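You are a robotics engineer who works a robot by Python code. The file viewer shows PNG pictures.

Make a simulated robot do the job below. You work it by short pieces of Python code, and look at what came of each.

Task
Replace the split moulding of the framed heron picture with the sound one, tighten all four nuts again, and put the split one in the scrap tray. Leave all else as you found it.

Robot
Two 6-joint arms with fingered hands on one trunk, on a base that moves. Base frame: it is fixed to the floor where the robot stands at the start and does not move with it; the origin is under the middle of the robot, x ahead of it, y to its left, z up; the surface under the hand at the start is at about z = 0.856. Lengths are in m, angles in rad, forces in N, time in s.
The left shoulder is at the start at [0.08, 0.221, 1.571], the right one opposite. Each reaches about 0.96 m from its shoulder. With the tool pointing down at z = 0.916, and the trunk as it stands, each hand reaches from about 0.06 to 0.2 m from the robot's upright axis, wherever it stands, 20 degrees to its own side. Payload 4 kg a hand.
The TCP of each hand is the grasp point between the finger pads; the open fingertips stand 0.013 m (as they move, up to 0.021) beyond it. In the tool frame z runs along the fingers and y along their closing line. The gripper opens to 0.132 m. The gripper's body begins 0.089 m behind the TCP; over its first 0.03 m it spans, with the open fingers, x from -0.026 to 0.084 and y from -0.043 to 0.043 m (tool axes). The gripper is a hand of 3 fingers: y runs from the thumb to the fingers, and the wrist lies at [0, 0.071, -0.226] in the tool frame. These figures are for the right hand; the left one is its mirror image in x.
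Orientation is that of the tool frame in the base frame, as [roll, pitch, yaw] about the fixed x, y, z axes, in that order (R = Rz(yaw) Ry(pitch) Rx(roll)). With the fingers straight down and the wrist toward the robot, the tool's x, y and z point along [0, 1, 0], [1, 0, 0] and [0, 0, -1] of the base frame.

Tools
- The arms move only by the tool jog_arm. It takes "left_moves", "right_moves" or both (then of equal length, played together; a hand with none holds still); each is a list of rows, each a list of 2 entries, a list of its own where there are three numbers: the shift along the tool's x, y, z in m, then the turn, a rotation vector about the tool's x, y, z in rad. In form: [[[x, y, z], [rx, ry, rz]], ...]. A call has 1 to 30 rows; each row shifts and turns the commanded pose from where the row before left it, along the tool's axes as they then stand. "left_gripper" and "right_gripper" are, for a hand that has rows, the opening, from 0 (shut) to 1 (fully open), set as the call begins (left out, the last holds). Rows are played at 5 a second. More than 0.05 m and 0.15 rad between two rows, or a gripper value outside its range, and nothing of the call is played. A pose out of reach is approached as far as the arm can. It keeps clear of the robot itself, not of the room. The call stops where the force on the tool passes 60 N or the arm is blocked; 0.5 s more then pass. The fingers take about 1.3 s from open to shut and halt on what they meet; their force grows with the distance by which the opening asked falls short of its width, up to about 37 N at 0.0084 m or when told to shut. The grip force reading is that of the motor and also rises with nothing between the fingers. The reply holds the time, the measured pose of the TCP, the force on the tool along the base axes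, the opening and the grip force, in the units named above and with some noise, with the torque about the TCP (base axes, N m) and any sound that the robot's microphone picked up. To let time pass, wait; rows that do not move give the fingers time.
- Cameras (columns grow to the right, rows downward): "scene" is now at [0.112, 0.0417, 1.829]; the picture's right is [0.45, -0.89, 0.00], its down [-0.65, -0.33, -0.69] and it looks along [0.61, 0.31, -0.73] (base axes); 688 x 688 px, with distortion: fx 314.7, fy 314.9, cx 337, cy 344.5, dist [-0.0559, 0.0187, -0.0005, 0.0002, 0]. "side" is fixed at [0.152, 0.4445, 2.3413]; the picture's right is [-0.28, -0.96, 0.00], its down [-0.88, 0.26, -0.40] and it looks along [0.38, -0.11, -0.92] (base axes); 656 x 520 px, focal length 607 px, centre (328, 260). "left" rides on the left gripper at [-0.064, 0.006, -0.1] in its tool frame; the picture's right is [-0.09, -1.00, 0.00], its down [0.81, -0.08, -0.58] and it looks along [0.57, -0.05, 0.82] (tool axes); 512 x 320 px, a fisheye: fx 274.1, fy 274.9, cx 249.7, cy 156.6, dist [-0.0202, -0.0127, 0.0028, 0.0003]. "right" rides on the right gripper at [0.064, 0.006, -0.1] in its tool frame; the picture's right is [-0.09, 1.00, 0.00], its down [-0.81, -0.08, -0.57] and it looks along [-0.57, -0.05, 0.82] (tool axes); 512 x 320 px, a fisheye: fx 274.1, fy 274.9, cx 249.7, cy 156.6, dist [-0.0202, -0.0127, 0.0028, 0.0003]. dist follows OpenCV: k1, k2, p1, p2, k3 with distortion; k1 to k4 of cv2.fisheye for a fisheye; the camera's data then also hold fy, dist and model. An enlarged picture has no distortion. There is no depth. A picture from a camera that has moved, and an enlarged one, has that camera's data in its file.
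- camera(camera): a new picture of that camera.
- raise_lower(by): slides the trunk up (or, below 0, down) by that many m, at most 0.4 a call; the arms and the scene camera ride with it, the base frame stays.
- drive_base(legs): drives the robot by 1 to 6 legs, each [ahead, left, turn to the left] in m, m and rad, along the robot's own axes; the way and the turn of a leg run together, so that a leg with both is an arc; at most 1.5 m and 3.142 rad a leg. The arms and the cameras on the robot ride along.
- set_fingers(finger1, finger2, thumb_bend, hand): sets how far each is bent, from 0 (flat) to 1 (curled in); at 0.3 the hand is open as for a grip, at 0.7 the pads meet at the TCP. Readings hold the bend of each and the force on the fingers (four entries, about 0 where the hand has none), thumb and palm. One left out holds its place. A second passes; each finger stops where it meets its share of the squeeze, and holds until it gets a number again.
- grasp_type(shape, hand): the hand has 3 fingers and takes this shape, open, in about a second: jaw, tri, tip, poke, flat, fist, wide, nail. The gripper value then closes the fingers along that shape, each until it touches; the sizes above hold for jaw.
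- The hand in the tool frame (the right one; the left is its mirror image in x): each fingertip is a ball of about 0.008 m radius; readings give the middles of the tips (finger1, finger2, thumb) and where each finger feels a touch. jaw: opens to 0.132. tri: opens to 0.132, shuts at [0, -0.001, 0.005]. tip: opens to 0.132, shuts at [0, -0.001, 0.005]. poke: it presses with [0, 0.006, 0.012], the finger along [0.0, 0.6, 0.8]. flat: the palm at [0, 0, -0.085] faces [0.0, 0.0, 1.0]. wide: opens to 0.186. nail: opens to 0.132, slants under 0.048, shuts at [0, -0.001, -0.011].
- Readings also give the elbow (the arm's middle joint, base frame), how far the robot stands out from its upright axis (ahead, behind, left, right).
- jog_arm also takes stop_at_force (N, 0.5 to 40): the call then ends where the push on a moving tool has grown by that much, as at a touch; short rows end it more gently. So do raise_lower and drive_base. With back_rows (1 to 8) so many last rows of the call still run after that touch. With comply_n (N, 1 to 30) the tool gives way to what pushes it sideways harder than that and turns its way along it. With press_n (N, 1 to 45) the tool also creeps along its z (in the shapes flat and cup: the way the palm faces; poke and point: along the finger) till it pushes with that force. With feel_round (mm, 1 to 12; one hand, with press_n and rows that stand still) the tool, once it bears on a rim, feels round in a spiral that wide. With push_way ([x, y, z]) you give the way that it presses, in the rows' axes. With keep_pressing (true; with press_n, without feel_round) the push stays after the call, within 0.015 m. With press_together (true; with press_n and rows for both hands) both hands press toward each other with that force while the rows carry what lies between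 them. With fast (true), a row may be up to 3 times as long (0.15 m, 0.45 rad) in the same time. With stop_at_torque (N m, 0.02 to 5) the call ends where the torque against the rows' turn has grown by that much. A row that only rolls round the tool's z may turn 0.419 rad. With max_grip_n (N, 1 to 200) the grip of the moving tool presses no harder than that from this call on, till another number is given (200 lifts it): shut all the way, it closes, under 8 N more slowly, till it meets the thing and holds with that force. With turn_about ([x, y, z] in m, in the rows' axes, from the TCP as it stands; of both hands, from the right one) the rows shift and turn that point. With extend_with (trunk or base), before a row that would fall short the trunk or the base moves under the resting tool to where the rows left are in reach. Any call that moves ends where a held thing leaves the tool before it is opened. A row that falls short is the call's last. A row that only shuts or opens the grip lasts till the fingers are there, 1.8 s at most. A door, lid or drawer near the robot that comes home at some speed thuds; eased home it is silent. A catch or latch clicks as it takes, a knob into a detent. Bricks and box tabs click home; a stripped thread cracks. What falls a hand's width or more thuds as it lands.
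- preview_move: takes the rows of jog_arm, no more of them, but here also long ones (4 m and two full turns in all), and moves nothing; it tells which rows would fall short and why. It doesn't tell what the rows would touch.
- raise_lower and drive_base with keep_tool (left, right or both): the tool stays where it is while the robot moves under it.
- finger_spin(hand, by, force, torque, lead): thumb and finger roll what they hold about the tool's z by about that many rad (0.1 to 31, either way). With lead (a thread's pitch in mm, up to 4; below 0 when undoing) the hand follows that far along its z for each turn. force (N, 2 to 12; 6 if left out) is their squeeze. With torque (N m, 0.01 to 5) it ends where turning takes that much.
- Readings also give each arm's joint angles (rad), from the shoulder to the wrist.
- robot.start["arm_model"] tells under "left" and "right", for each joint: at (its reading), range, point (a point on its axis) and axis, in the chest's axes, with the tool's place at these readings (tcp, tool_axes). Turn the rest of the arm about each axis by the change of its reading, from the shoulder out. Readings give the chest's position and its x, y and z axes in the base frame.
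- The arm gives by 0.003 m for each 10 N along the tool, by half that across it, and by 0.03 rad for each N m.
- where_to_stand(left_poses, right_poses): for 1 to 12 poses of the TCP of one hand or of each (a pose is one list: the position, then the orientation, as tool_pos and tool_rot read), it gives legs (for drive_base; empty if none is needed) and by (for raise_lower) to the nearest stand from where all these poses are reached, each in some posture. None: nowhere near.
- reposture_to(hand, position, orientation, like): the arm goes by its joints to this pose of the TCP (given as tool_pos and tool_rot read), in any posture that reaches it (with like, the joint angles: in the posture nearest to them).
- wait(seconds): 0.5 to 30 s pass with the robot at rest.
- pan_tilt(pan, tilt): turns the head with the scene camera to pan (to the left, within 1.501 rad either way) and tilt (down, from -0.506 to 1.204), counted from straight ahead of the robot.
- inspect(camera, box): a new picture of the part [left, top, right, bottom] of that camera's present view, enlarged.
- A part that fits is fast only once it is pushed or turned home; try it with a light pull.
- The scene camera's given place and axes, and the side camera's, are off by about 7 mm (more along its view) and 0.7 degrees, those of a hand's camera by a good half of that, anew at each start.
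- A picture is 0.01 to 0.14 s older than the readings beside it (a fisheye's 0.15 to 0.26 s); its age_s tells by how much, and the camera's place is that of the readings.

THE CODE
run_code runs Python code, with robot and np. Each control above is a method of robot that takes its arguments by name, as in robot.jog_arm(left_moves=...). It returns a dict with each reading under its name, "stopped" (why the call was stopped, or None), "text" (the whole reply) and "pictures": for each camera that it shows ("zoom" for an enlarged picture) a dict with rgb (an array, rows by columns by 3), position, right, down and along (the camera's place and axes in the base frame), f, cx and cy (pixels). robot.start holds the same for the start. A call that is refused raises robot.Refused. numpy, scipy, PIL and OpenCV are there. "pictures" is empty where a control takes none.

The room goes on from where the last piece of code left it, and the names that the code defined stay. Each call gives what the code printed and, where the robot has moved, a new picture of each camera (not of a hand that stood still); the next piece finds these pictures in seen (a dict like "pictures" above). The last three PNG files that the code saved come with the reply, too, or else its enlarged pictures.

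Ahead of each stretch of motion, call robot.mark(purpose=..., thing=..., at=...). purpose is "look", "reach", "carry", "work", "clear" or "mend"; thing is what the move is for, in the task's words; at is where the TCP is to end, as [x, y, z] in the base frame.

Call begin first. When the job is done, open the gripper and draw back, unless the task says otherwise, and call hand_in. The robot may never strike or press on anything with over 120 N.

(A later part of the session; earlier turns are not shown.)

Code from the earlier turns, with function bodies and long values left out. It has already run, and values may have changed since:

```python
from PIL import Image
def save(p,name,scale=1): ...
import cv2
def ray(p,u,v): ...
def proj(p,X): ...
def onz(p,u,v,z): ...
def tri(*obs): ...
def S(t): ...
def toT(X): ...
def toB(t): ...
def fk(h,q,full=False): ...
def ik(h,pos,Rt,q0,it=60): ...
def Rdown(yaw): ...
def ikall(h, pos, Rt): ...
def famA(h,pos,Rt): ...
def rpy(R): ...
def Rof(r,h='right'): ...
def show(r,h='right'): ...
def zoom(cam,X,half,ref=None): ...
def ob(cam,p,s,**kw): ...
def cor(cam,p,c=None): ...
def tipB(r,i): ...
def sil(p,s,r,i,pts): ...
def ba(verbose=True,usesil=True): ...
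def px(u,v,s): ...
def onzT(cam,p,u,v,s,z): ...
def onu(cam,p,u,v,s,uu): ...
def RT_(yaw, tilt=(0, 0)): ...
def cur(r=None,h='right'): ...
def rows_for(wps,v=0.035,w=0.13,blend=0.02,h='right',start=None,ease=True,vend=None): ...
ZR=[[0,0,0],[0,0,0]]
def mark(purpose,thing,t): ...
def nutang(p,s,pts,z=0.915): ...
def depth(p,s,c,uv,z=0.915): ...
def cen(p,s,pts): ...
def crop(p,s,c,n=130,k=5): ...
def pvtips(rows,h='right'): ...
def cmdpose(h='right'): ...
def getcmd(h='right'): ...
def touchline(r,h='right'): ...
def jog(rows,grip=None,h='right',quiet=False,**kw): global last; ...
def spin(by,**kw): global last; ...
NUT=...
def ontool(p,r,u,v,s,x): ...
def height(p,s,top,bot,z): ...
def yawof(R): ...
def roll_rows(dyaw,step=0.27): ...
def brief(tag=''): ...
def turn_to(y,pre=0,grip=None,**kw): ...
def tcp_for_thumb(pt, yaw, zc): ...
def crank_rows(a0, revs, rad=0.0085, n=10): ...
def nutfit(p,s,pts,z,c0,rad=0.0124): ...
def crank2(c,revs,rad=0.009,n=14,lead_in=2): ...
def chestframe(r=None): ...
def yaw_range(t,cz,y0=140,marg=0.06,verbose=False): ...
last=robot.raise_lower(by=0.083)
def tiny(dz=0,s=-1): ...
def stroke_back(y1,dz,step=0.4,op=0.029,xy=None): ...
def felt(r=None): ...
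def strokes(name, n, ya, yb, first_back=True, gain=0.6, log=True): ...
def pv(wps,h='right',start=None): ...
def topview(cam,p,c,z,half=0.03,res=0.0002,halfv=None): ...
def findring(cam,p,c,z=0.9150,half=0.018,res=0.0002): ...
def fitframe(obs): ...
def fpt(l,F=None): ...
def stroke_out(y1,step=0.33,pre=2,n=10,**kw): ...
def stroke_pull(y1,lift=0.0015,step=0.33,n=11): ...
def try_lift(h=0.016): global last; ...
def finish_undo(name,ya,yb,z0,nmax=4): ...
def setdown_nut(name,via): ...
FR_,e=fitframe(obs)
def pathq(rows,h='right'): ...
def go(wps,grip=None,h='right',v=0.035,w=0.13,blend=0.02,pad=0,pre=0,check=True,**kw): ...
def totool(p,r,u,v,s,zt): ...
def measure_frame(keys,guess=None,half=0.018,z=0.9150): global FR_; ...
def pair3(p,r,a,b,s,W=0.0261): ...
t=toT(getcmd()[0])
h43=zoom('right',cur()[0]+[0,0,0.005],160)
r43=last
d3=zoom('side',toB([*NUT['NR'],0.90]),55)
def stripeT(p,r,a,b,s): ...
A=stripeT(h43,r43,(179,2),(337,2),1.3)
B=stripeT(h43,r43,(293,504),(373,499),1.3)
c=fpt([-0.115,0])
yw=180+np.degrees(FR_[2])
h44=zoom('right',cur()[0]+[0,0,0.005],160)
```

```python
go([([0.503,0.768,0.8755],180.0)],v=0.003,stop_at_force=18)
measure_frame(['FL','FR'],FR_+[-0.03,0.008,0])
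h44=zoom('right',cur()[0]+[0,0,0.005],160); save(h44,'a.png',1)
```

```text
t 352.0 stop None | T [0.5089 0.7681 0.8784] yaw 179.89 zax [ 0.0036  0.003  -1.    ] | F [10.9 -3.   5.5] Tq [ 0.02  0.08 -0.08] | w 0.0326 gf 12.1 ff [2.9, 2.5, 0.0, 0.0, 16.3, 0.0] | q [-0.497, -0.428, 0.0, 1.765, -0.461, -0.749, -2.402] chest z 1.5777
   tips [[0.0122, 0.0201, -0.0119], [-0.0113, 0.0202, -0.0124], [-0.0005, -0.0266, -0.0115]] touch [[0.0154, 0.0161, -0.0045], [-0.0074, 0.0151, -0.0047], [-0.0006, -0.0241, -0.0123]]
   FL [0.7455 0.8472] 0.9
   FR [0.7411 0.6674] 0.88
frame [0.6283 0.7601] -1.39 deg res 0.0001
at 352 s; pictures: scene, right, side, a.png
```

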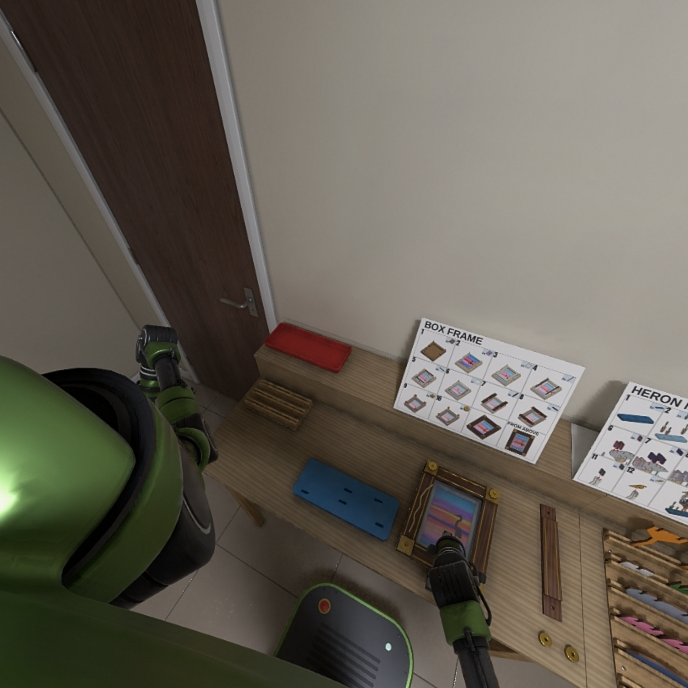

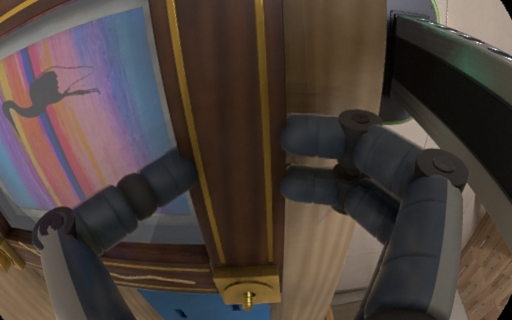

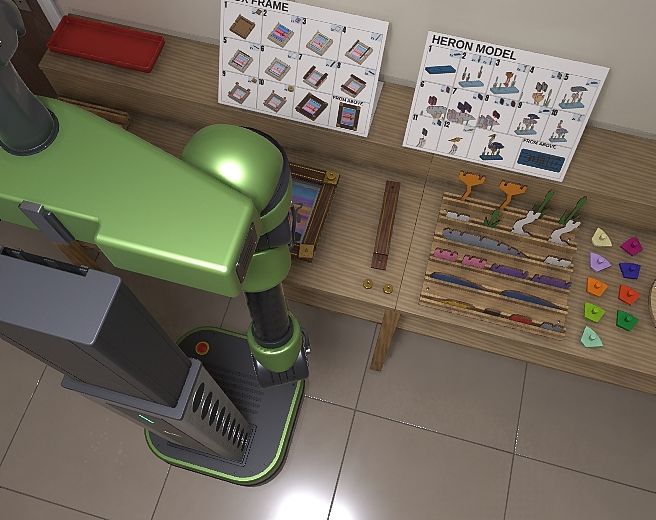

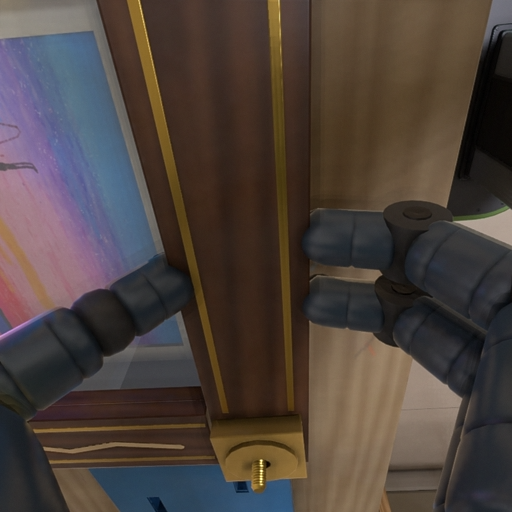

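```python
c=fpt([-0.115,0]); yw=180+np.degrees(FR_[2]); print(c,yw)
mark('carry','near short moulding with its corner plates',[0.64,0.575,0.85])
go([([c[0]-0.001,c[1],0.8775],yw)],grip=0.046,v=0.003,pad=2,check=False)
jog([ZR],grip=0.0,max_grip_n=11)
def moff(r=None):
    r=r or last; t=np.array(r['right_touch'],dtype=object)
    try: return ((t[0][1]+t[1][1])/2+t[2][1])/2
    except Exception: return None
print('moulding centre u',toT(cur()[0]+Rof(last)@[0,moff(),0]))
h45=zoom('right',cur()[0]+[0,0,0.005],160); save(h45,'a.png',1.3); r45=last
```

```text
[0.5134 0.7629] 178.60904634737219
t 353.4 stop None | T [0.5127 0.7638 0.879 ] yaw 178.86 zax [ 0.0036  0.0019 -1.    ] | F [-0.8 -0.8  3.9] Tq [-0.04 -0.2   0.  ] | w 0.048 gf 0.0 ff [0.0, 0.0, 0.0, 0.0, 5.2, 0.1] | q [-0.469, -0.419, 0.0, 1.758, -0.452, -0.749, -2.417] chest z 1.5773
   tips [[0.012, 0.031, -0.0107], [-0.0116, 0.0301, -0.0106], [-0.001, -0.0341, -0.0099]] touch [None, None, [0.0008, -0.0351, 0.0003]]
t 355.0 stop None | T [0.512  0.7636 0.8774] yaw 178.97 zax [-0.0006  0.     -1.    ] | F [-0.1 -0.6 -0.3] Tq [-0.    0.02 -0.03] | w 0.0366 gf 10.5 ff [4.5, 5.1, 0.0, 0.1, 9.2, 0.0] | q [-0.468, -0.415, 0.0, 1.752, -0.449, -0.749, -2.421] chest z 1.578
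   tips [[0.0121, 0.0234, -0.0111], [-0.0129, 0.0244, -0.011], [0.0005, -0.0276, -0.0129]] touch [[0.0122, 0.0178, -0.011], [-0.0109, 0.0183, -0.0114], [-0.0006, -0.022, -0.0125]]
moulding centre u [0.514  0.7636 0.8774]
at 355 s; pictures: scene, right, side, a.png
```

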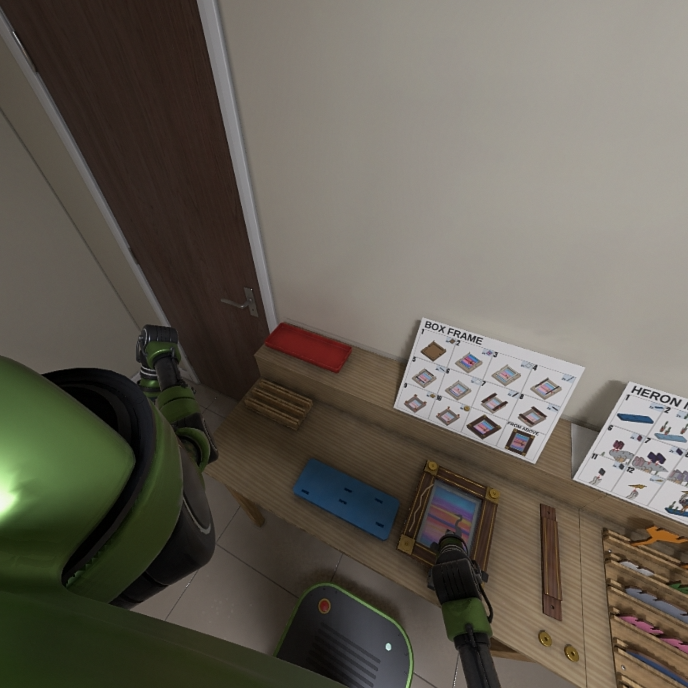

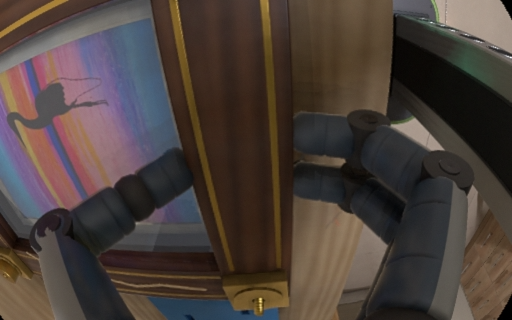

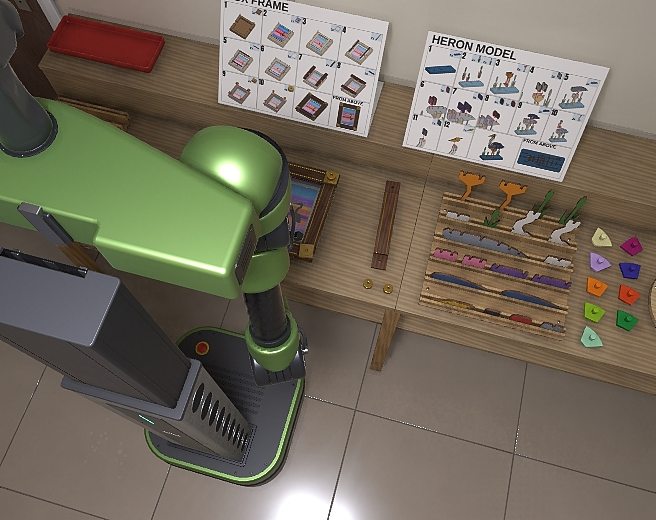

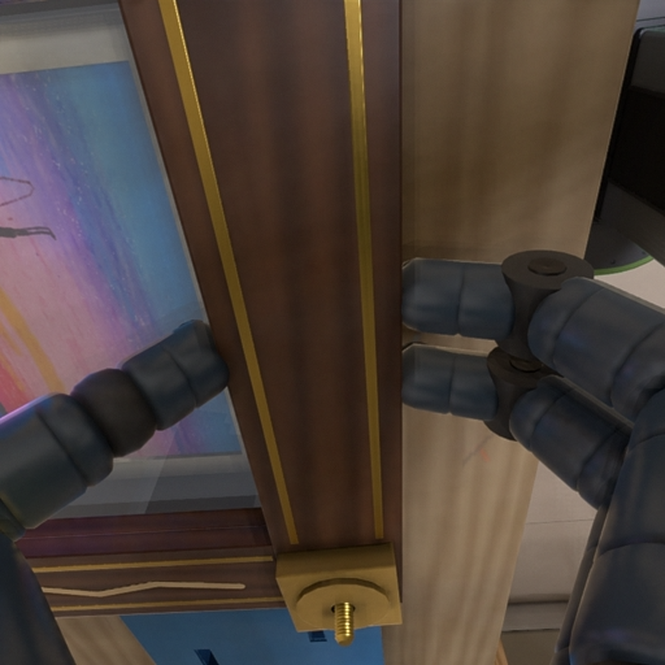

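```python
t=toT(getcmd()[0])
go([([t[0],t[1],t[2]+0.014],None,0.002)],comply_n=2,pad=0,check=False)
h46=zoom('right',cur()[0]+[0,0,0.005],160); save(h46,'a.png',1.3); r46=last
print('cmd',toT(getcmd()[0]),toT(getcmd()[1][:,2]),yawof(getcmd()[1]))
```

```text
t 357.2 stop None | T [0.5113 0.7637 0.8901] yaw 178.97 zax [-0.0026  0.002  -1.    ] | F [-3.2  0.5 -1.3] Tq [0.   0.04 0.  ] | w 0.029 gf 10.7 ff [4.7, 4.8, 0.1, 0.1, 6.8, 0.0] | q [-0.469, -0.429, 0.0, 1.803, -0.433, -0.784, -2.442] chest z 1.578
   tips [[0.0123, 0.0223, -0.0108], [-0.0125, 0.0205, -0.01], [-0.0003, -0.0245, -0.0128]] touch [[0.0122, 0.017, -0.0031], [-0.0125, 0.0168, -0.0031], [0.0002, -0.023, -0.0037]]
cmd [0.5124 0.7632 0.8914] [ 0.0047 -0.0002 -1.    ] 178.6529103728552
at 357 s; pictures: scene, right, side, a.png
```

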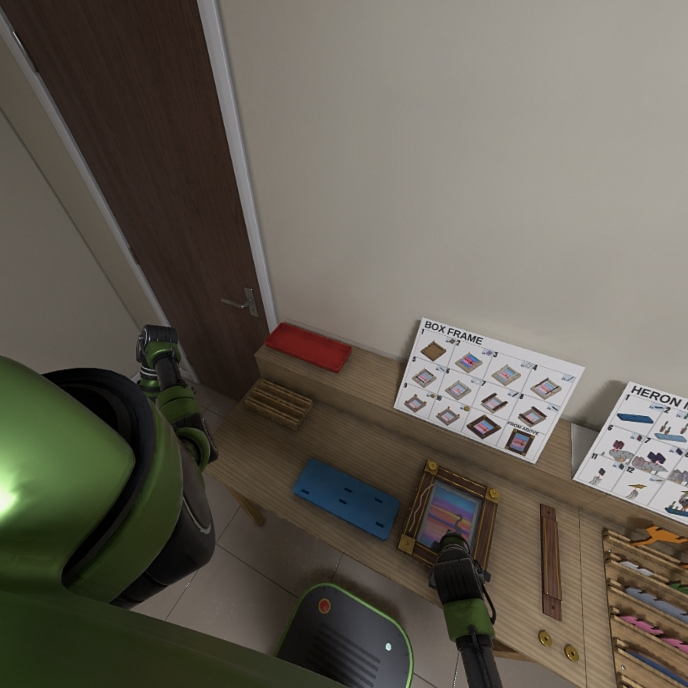

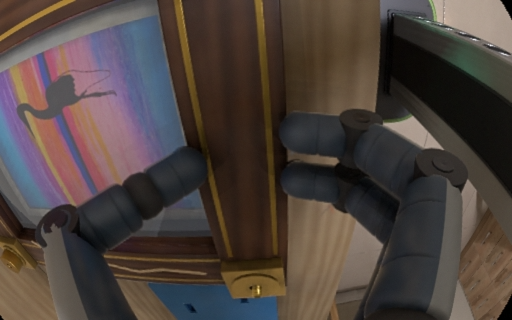

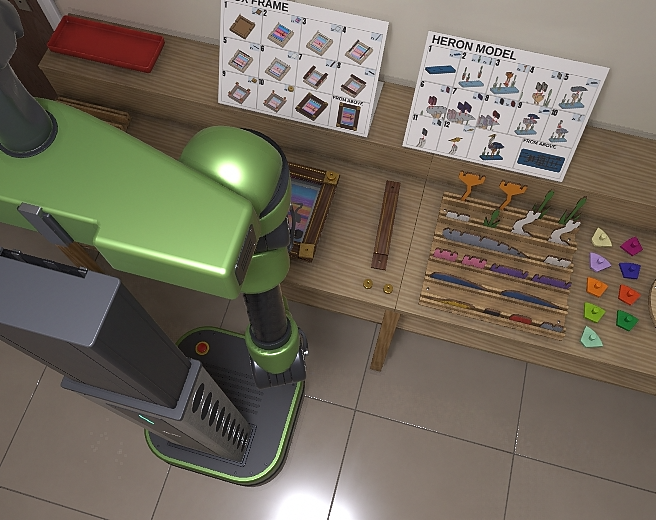

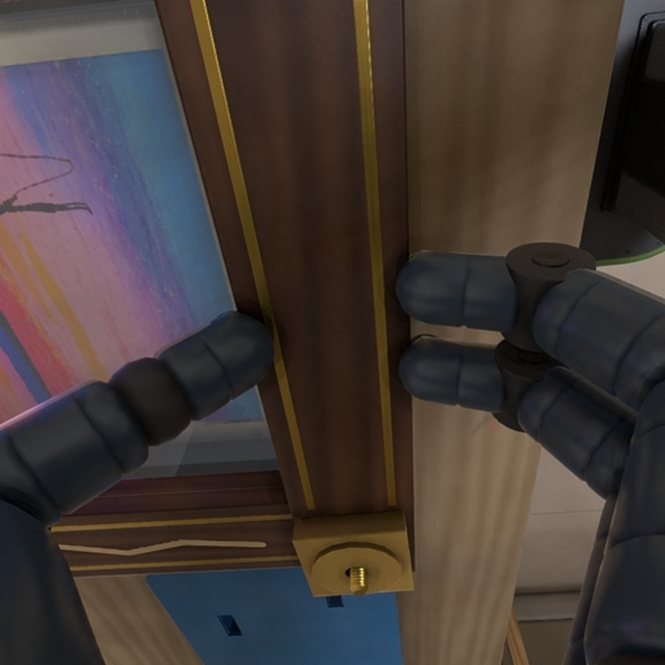

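```python
print(stripeT(h46,r46,(199,2),(361,2),1.3),stripeT(h46,r46,(311,508),(391,504),1.3),'| before',stripeT(h45,r45,(168,2),(353,2),1.3),stripeT(h45,r45,(294,543),(379,539),1.3))
def step(d,n=1,**kw):
    R=getcmd()[1]; jog([[(R.T@toB(d)/n).tolist(),[0,0,0]]]*n+[ZR]*2,quiet=True,**kw); r=last
    print('T',toT(r['right_tool_pos']),'Fm',toT(r.get('right_mean force',r['right_ft_force'])).round(1),'Tq',toT(r['right_ft_torque']).round(2),'w',r['right_width'],'ff',[r['right_finger forces'][i] for i in (0,1,4)],'touch yz',[None if x is None else x[1:] for x in (r.get('right_touch') or [])],r['stopped'] or '')
step([-0.0012,0,0.001])
step([0,0,0.002])
h47=zoom('right',cur()[0]+[0,0,0.005],160); save(h47,'a.png',1.3); r47=last
```

```text
[0.512  0.6961 0.8971] [0.5152 0.8309 0.8967] | before [0.5142 0.6964 0.8961] [0.5173 0.8313 0.895 ]
T [0.5122 0.7628 0.8907] Fm [-1.5 -0.1 -2.1] Tq [-0.03  0.03  0.  ] w 0.0289 ff [4.5, 4.3, 7.6] touch yz [[0.0176, -0.0028], [0.0166, -0.0033], [-0.0232, -0.0022]] 
T [0.5113 0.7639 0.8944] Fm [-1.2 -0.6 -0.7] Tq [ 0.01  0.02 -0.06] w 0.0288 ff [4.4, 4.3, 8.1] touch yz [[0.0163, -0.0032], [0.0174, -0.0031], [-0.0232, -0.0023]]
at 359 s; pictures: scene, right, side, a.png
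```

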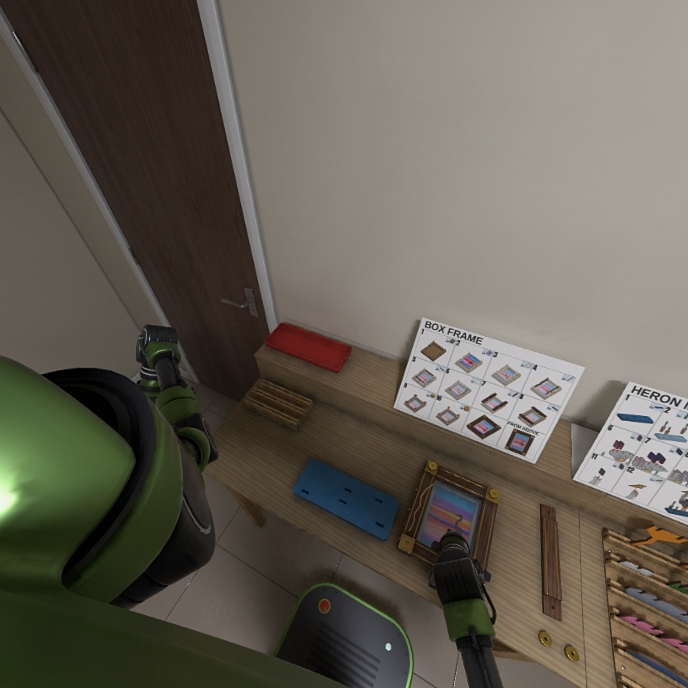

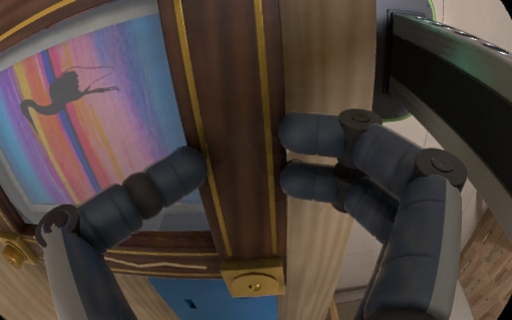

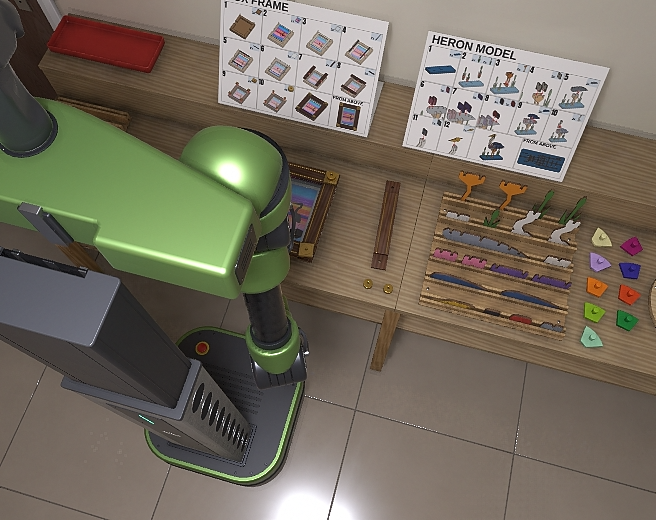

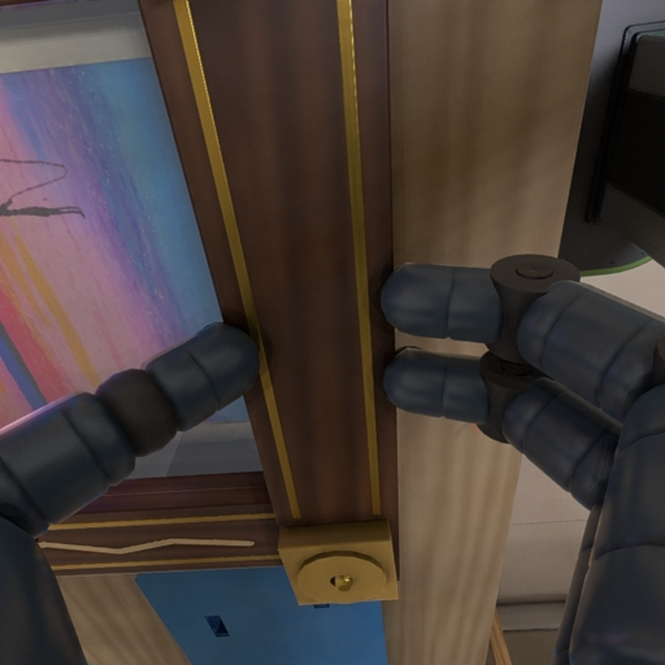

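```python
for i in range(4):
    step([-0.0003 if i==0 else 0,0,0.008],n=4,stop_at_force=5)
    if last['stopped'] or abs(last['right_width']-0.0288)>0.002: break
h48=zoom('right',cur()[0]+[0,0,0.005],160); save(h48,'a.png',1.3); r48=last
d3=zoom('side',toB([*NUT['NR'],0.92]),55); save(d3,'b.png',1)
```

```text
T [0.5113 0.7638 0.903 ] Fm [-1.4 -0.4 -1.4] Tq [-0.01 -0.01 -0.01] w 0.0286 ff [4.0, 4.3, 7.5] touch yz [[0.0171, -0.0027], [0.0168, -0.002], [-0.0243, -0.0022]] 
T [0.5104 0.7638 0.9104] Fm [-0.3 -0.  -0.9] Tq [-0.01 -0.01 -0.01] w 0.0286 ff [3.9, 4.2, 8.2] touch yz [[0.0157, -0.0034], [0.0163, -0.0028], [-0.0244, -0.0024]] 
T [0.5115 0.7632 0.9178] Fm [-0.1  0.2 -1. ] Tq [-0.02  0.01 -0.01] w 0.0286 ff [4.0, 4.2, 8.3] touch yz [[0.0164, -0.0032], [0.0149, -0.003], [-0.0242, -0.0023]] 
T [0.509  0.7641 0.9245] Fm [-0.4  0.4 -0.8] Tq [-0.   -0.01 -0.01] w 0.0286 ff [4.1, 4.3, 8.4] touch yz [[0.0164, -0.0029], [0.0157, -0.0029], [-0.0236, -0.0026]]
at 364 s; pictures: scene, right, side, a.png, b.png
```

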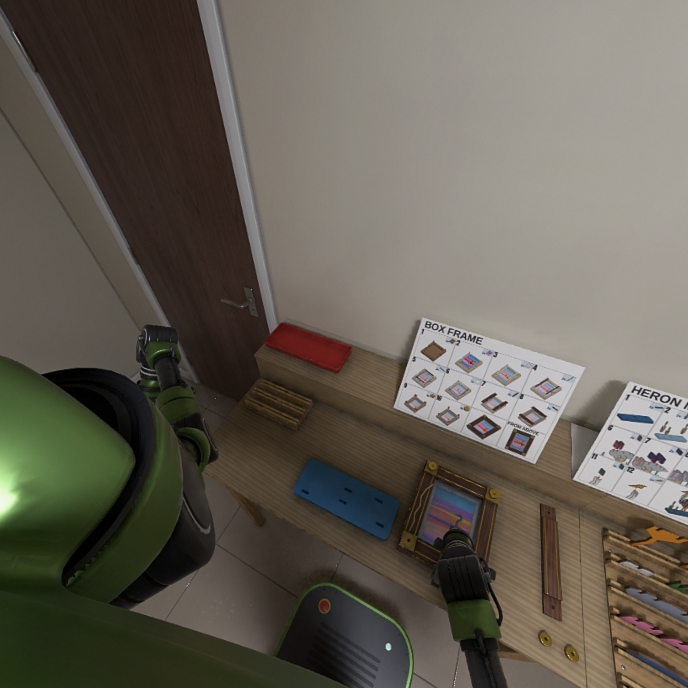

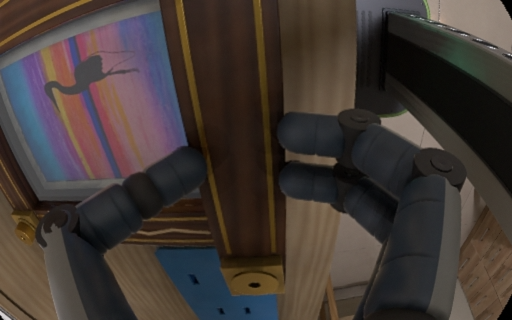

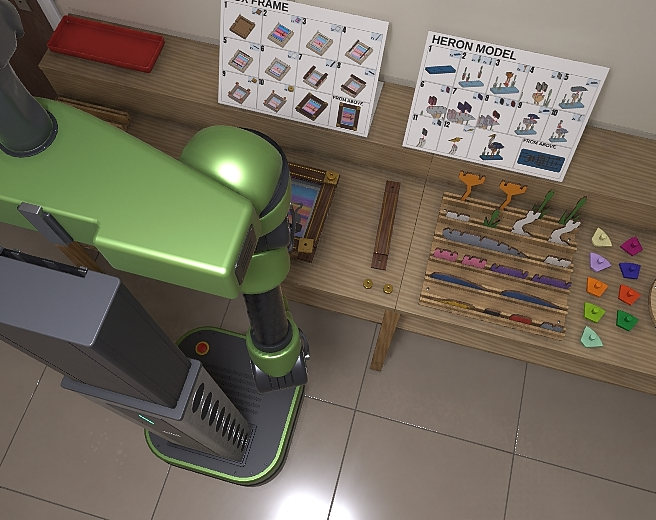

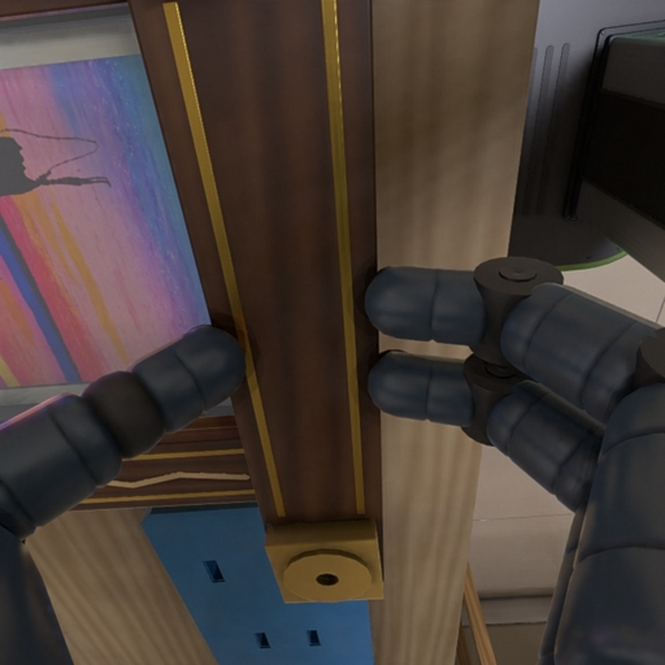

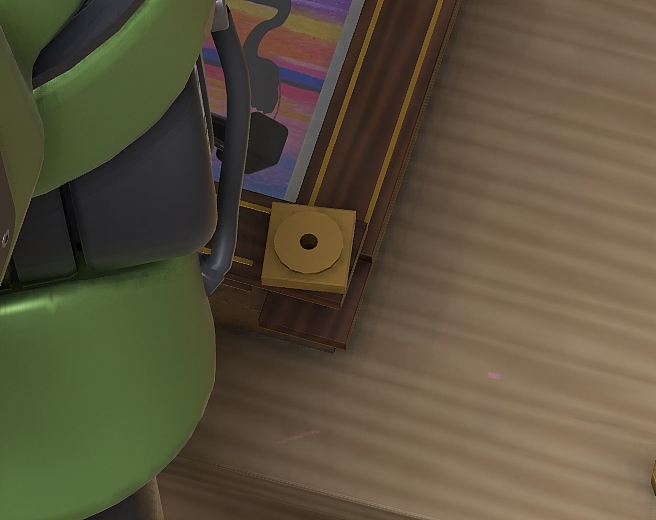

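```python
t=toT(getcmd()[0])
mark('carry','near short moulding with its corner plates',[0.65,0.58,0.858])
go([([t[0]+0.004,t[1],0.938],177,0.008),([0.60,0.66,0.94],125),([0.65,0.58,0.935],90),([0.65,0.58,0.870],90,0.015)],v=0.022,w=0.11,blend=0.025)
go([([0.65,0.58,0.850],90)],v=0.002,stop_at_force=2,check=False)
h49=zoom('right',cur()[0]+[0,0,0.005],160); save(h49,'a.png',1.3); r49=last
```

```text
t 368.6 stop stopped in row 21 (right hand): the held thing left the tool; the commanded pose is now the measured one | T [0.6514 0.5784 0.8953] yaw 90.21 zax [-0.001   0.0016 -1.    ] | F [ 0.5  0.1 -0.1] Tq [-0.01 -0.03  0.02] | w 0.0101 gf 0.0 ff [0.0, 0.0, 0.1, 0.0, 0.0, 0.1] | q [0.052, 0.056, 0.0, 1.379, -0.702, -1.426, -1.529] chest z 1.578
   >> ['stopped in row 21 (right hand): the held thing left the tool; the commanded pose is now the measured one']
t 373.4 stop stopped in row 20 (right hand): the force on the tool changed by as much as was asked; the commanded pose now lies on the row's line, as far along as the tool got | T [0.6512 0.581  0.8618] yaw 90.21 zax [-0.001   0.0016 -1.    ] | F [ 0.5 -0.2 -0.2] Tq [-0.02 -0.   -0.03] | w 0.0 gf 11.4 ff [0.0, 0.0, 0.1, 0.1, 0.1, 0.0] | q [0.049, 0.086, 0.0, 1.243, -0.714, -1.346, -1.456] chest z 1.5779
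   >> ["stopped in row 20 (right hand): the force on the tool changed by as much as was asked; the commanded pose now lies on the row's line, as far along as the tool got"]
at 374 s; pictures: scene, right, side, a.png
```

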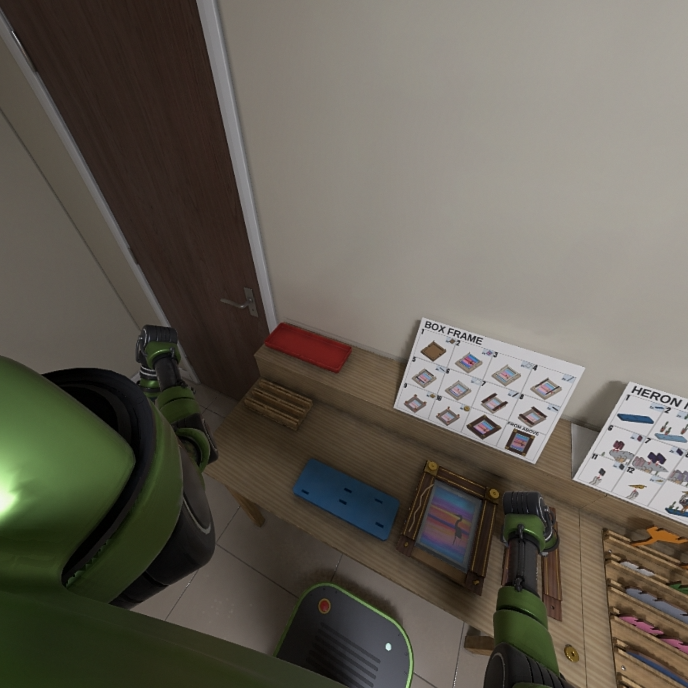

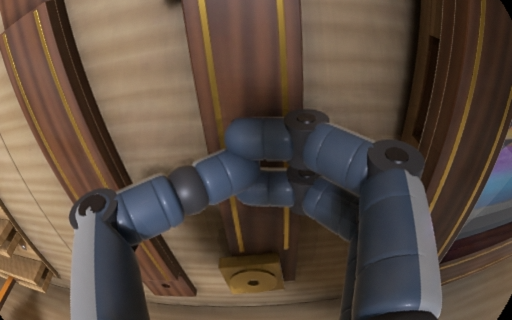

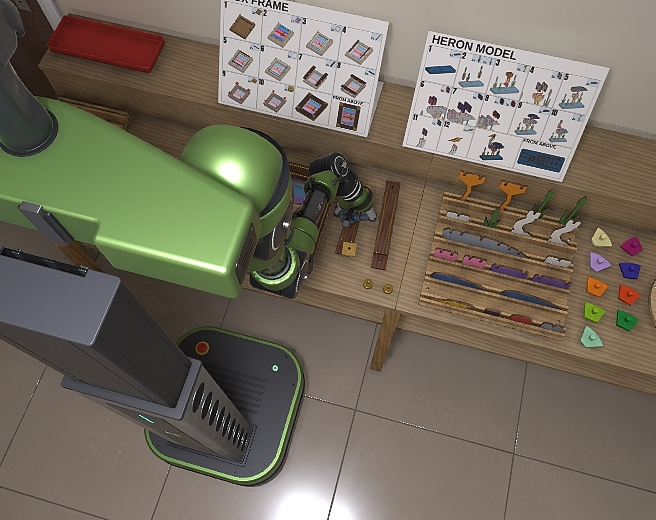

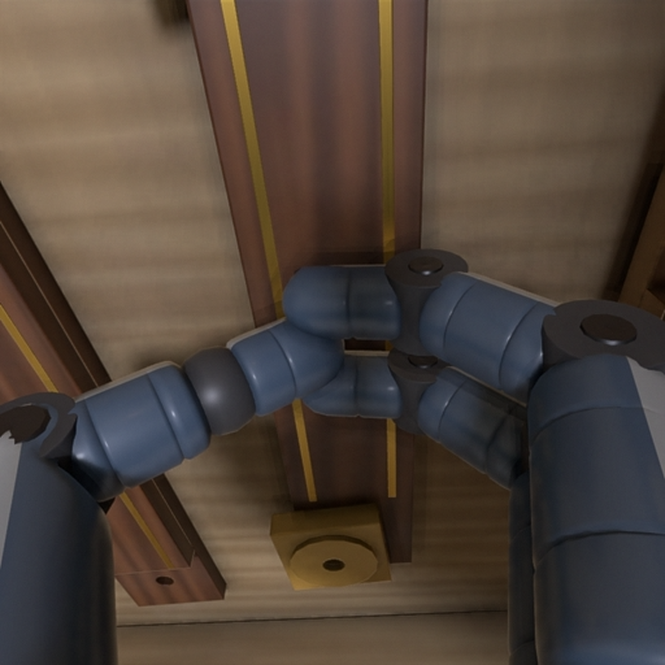

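```python
print('in hand',pair3(h46,r46,(199,2),(361,2),1.3),pair3(h46,r46,(311,508),(391,504),1.3),'|',pair3(h48,r48,(171,4),(329,2),1.3),pair3(h48,r48,(280,515),(361,513),1.3))
_go=go
def go(*a,**k):
    r=_go(*a,**k)
    if 'left the tool' in r['text']: raise RuntimeError('lost it')
    return r
mark('mend','near short moulding',[0.65,0.58,0.885])
go([([0.65,0.578,0.885],90)],grip=0.045,pad=2,v=0.012)
h50=zoom('right',toB([0.66,0.578,0.864]),160); r50=last
d4=zoom('side',toB([0.58,0.578,0.865]),55)
Image.fromarray(np.hstack([topview('right',h50,[0.66,0.578],0.864,0.14,0.0003,0.05),topview('side',d4,[0.66,0.578],0.864,0.14,0.0003,0.05)])).save('a.png')
```

```text
in hand [ 0.0675 -0.0019 -0.0072] [-0.0673 -0.0027 -0.0065] | [ 0.0678 -0.0067 -0.0056] [-0.0657 -0.0075 -0.0086]
t 375.9 stop None | T [0.6513 0.5774 0.8842] yaw 90.21 zax [-0.001   0.0016 -1.    ] | F [-0.2  0.1 -0.3] Tq [ 0.06 -0.02 -0.01] | w 0.0449 gf 0.0 ff [0.0, 0.0, 0.1, 0.1, 0.0, 0.0] | q [0.058, 0.065, 0.0, 1.34, -0.705, -1.398, -1.513] chest z 1.578
at 376 s; pictures: scene, right, side, a.png
```

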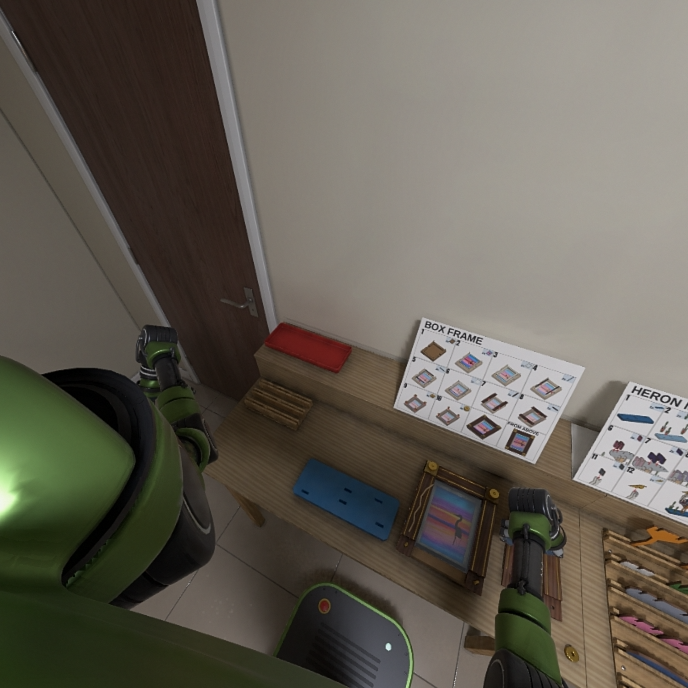

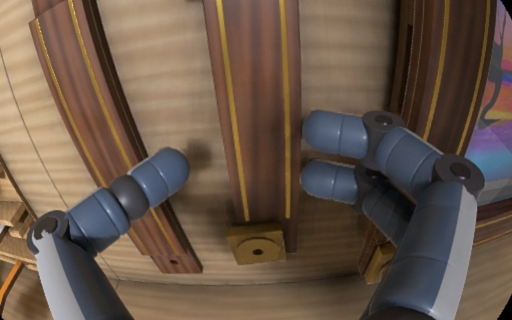

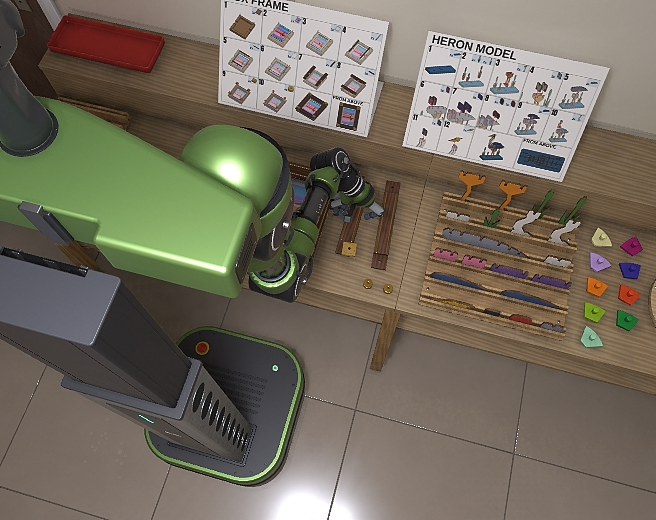

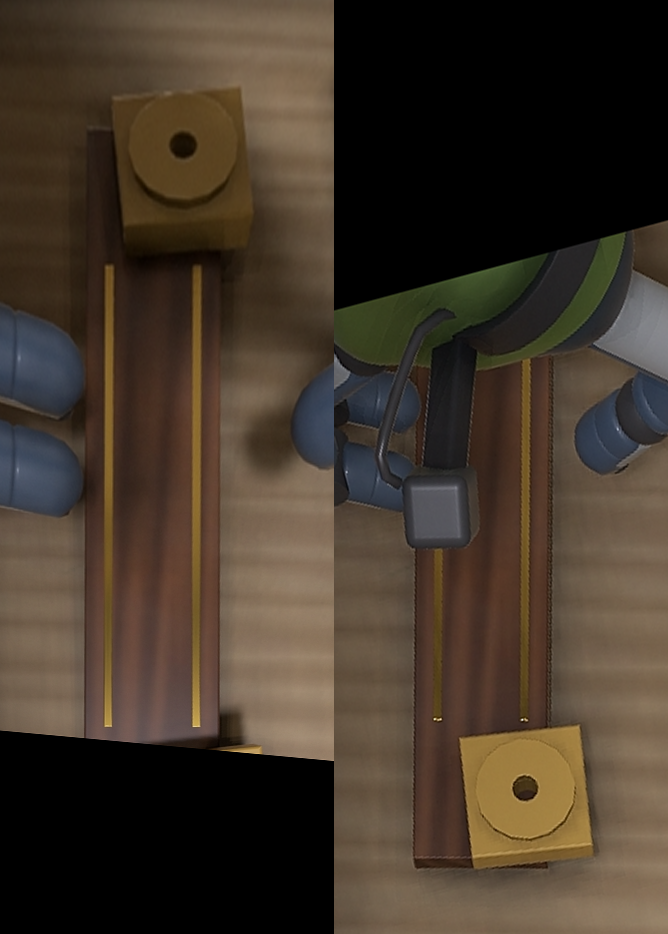

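```python
NS=np.array([0.6512,0.5825])
mark('mend','near short moulding',[*NS,0.857])
go([([*NS,0.856],90,0.01),([*NS,0.851],90,0.002)],blend=0,check=False)
jog([ZR]*5,press_n=3)
jog([ZR],grip=0.0,max_grip_n=8,press_n=3)
h51=zoom('right',cur()[0]+[0,0,0.005],160); r51=last
for i in range(4): step([0,0,0.002])
h52=zoom('right',cur()[0]+[0,0,0.005],160); r52=last
Image.fromarray(np.hstack([h51['rgb'],h52['rgb']])).save('a.png')
```

```text
t 377.5 stop None | T [0.6521 0.5806 0.8512] yaw 90.21 zax [-0.001   0.0036 -1.    ] | F [-0.2 -2.   1. ] Tq [ 0.08  0.02 -0.01] | w 0.0449 gf 0.1 ff [0.0, 1.2, 0.0, 0.0, 0.0, 0.0] | q [0.044, 0.103, 0.0, 1.19, -0.719, -1.323, -1.429] chest z 1.578
   tips [[0.0115, 0.0296, -0.0104], [-0.0124, 0.0298, -0.011], [0.0007, -0.0318, -0.012]] touch [None, [-0.0119, 0.0687, -0.0426], None]
t 378.7 stop None | T [0.6533 0.5818 0.8517] yaw 90.21 zax [ 0.003   0.0096 -0.9999] | F [ 0.3 -2.6  2.2] Tq [ 0.23 -0.06  0.  ] | w 0.0452 gf 0.1 ff [0.0, 3.1, 0.0, 0.0, 0.0, 0.0] | q [0.047, 0.103, 0.0, 1.187, -0.712, -1.316, -1.431] chest z 1.578
   tips [[0.0115, 0.0296, -0.0104], [-0.0126, 0.0303, -0.0115], [0.0007, -0.0318, -0.012]] touch [None, [-0.0117, 0.0682, -0.0417], None]
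t 380.5 stop None | T [0.6524 0.582  0.8464] yaw 90.21 zax [-0.      0.0036 -1.    ] | F [-0.3  0.4  3.3] Tq [0.1  0.   0.01] | w 0.0328 gf 7.8 ff [3.6, 3.3, 0.1, 0.0, 7.1, 0.0] | q [0.045, 0.106, 0.0, 1.175, -0.721, -1.312, -1.422] chest z 1.578
   tips [[0.0116, 0.0241, -0.0116], [-0.0117, 0.0247, -0.011], [0.0005, -0.0245, -0.0128]] touch [[0.0118, 0.0191, -0.0045], [-0.0109, 0.0191, -0.0038], [0.0, -0.0206, -0.0123]]
T [0.6526 0.5804 0.8489] Fm [-0.1  0.6  0.2] Tq [ 0.   -0.02  0.02] w 0.0323 ff [2.8, 2.9, 5.6] touch yz [[0.0195, -0.0039], [0.0199, -0.004], [-0.0205, -0.0132]] 
T [0.6516 0.5808 0.8505] Fm [ 0.2  0.  -0.7] Tq [-0.02  0.03 -0.02] w 0.0323 ff [2.8, 2.9, 5.5] touch yz [[0.0197, -0.0027], [0.0203, -0.0031], [-0.0206, -0.0127]] 
T [0.6518 0.5822 0.8522] Fm [-0.6  0.1 -0.4] Tq [-0.02  0.01 -0.01] w 0.0323 ff [2.8, 2.8, 5.6] touch yz [[0.0197, -0.0035], [0.0196, -0.0038], [-0.0196, -0.0125]] 
T [0.6524 0.5822 0.8541] Fm [-0.   0.2 -0.9] Tq [ 0.02 -0.01  0.01] w 0.0323 ff [2.8, 2.8, 5.7] touch yz [[0.0202, -0.0039], [0.0199, -0.0045], [-0.0197, -0.0127]]
at 383 s; pictures: scene, right, side, a.png
```

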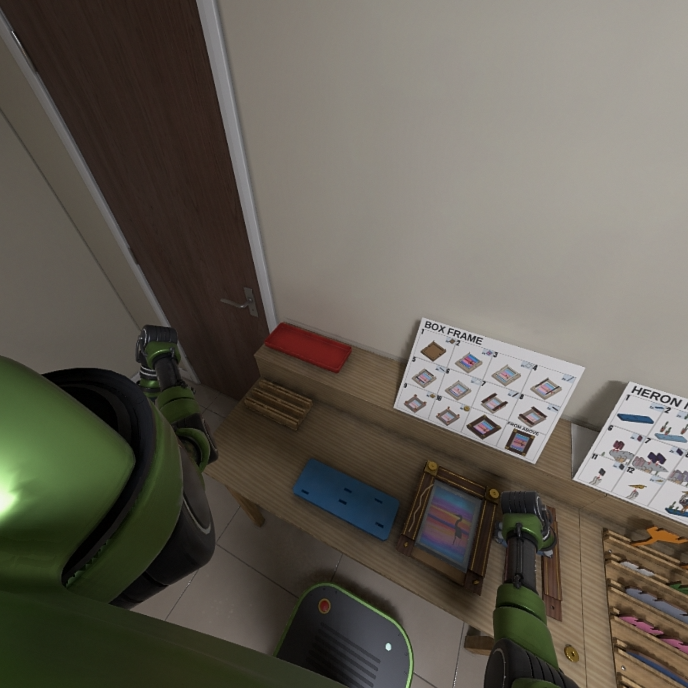

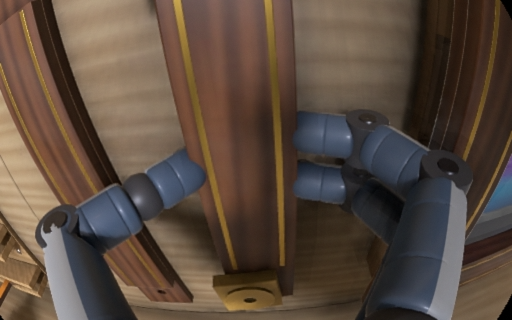

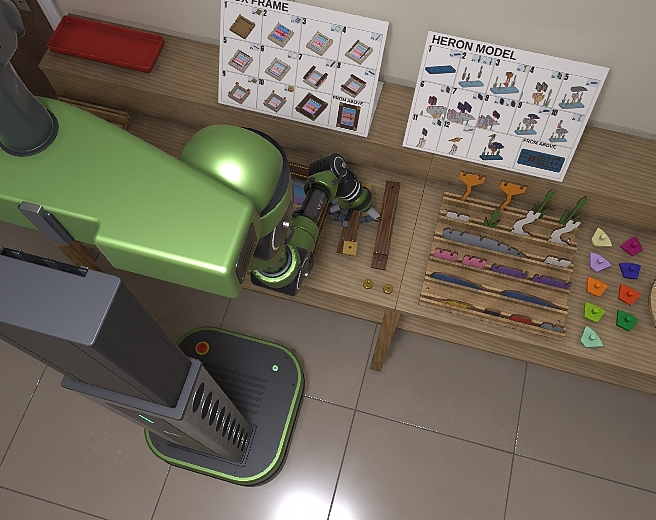

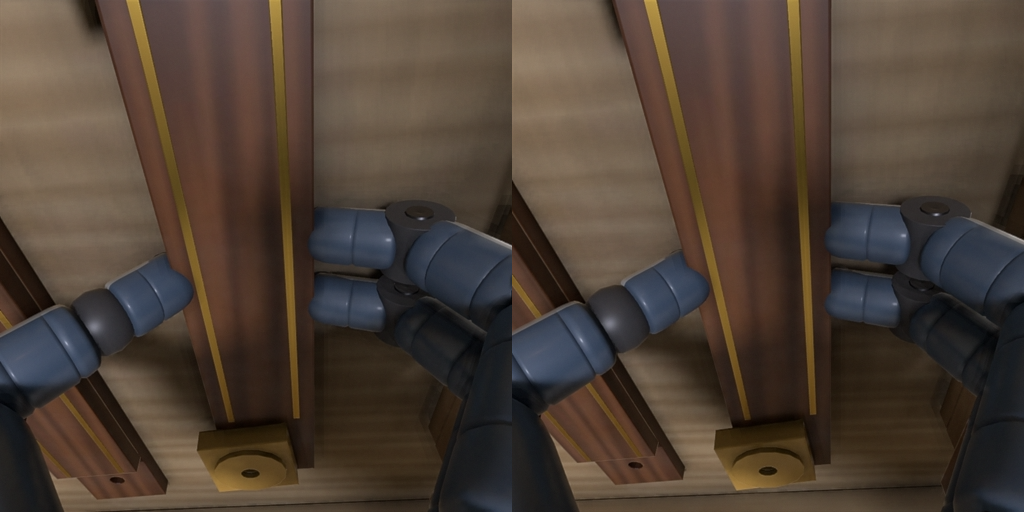

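```python
last=robot.wait(seconds=6); show(last); print(last['right_touch'],last['right_mean force'])
h53=zoom('right',cur()[0]+[0,0,0.005],160); r53=last
def stripes(p,r,rows=(20,380),z0=-0.015):
    # find both gold stripes in two picture rows near their expected place
    out=[]
    im=p['rgb'].astype(float); g=im[...,1]-im[...,2]
    for v in rows:
        pr=cv2.GaussianBlur(g[v-3:v+4].mean(0)[None],(0,0),1.0)[0]; pts=[]
        for sy in (-0.013,0.013):
            cands=[u for u in range(p['rgb'].shape[1]) if abs(totool(p,r,u,v,1,z0)[1]-sy)<0.007]
            w=pr[cands]-0.5*(pr[cands].max()+np.median(pr[cands])); w=np.clip(w,0,None); pts.append((np.dot(w,cands)/w.sum(),v))
        out.append(pair3(p,r,pts[0],pts[1],1))
    return np.array(out)
for p,r in ((h51,r51),(h52,r52),(h53,r53)): print(stripes(p,r).ravel())
```

```text
t 389.2 stop None | T [0.6521 0.5826 0.8546] yaw 90.21 zax [-0.      0.0016 -1.    ] | F [-0.   0.8 -0.4] Tq [-0.01 -0.03  0.  ] | w 0.032 gf 8.9 ff [3.0, 3.1, 0.0, 0.1, 5.9, 0.0] | q [0.042, 0.098, 0.0, 1.206, -0.717, -1.332, -1.436] chest z 1.578
[[0.0123, 0.0191, -0.0043], [-0.0106, 0.0187, -0.0036], [0.0, -0.0208, -0.0119]] [0.01, 0.07, -0.7]
[ 0.0651 -0.0028 -0.0204 -0.0419 -0.0026 -0.0197]
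[ 0.0642 -0.0019 -0.019  -0.0435 -0.0013 -0.0181]
[ 0.0642 -0.0022 -0.0188 -0.0438 -0.0017 -0.0179]
at 389 s; pictures: scene, side, 530_zoom.png
```

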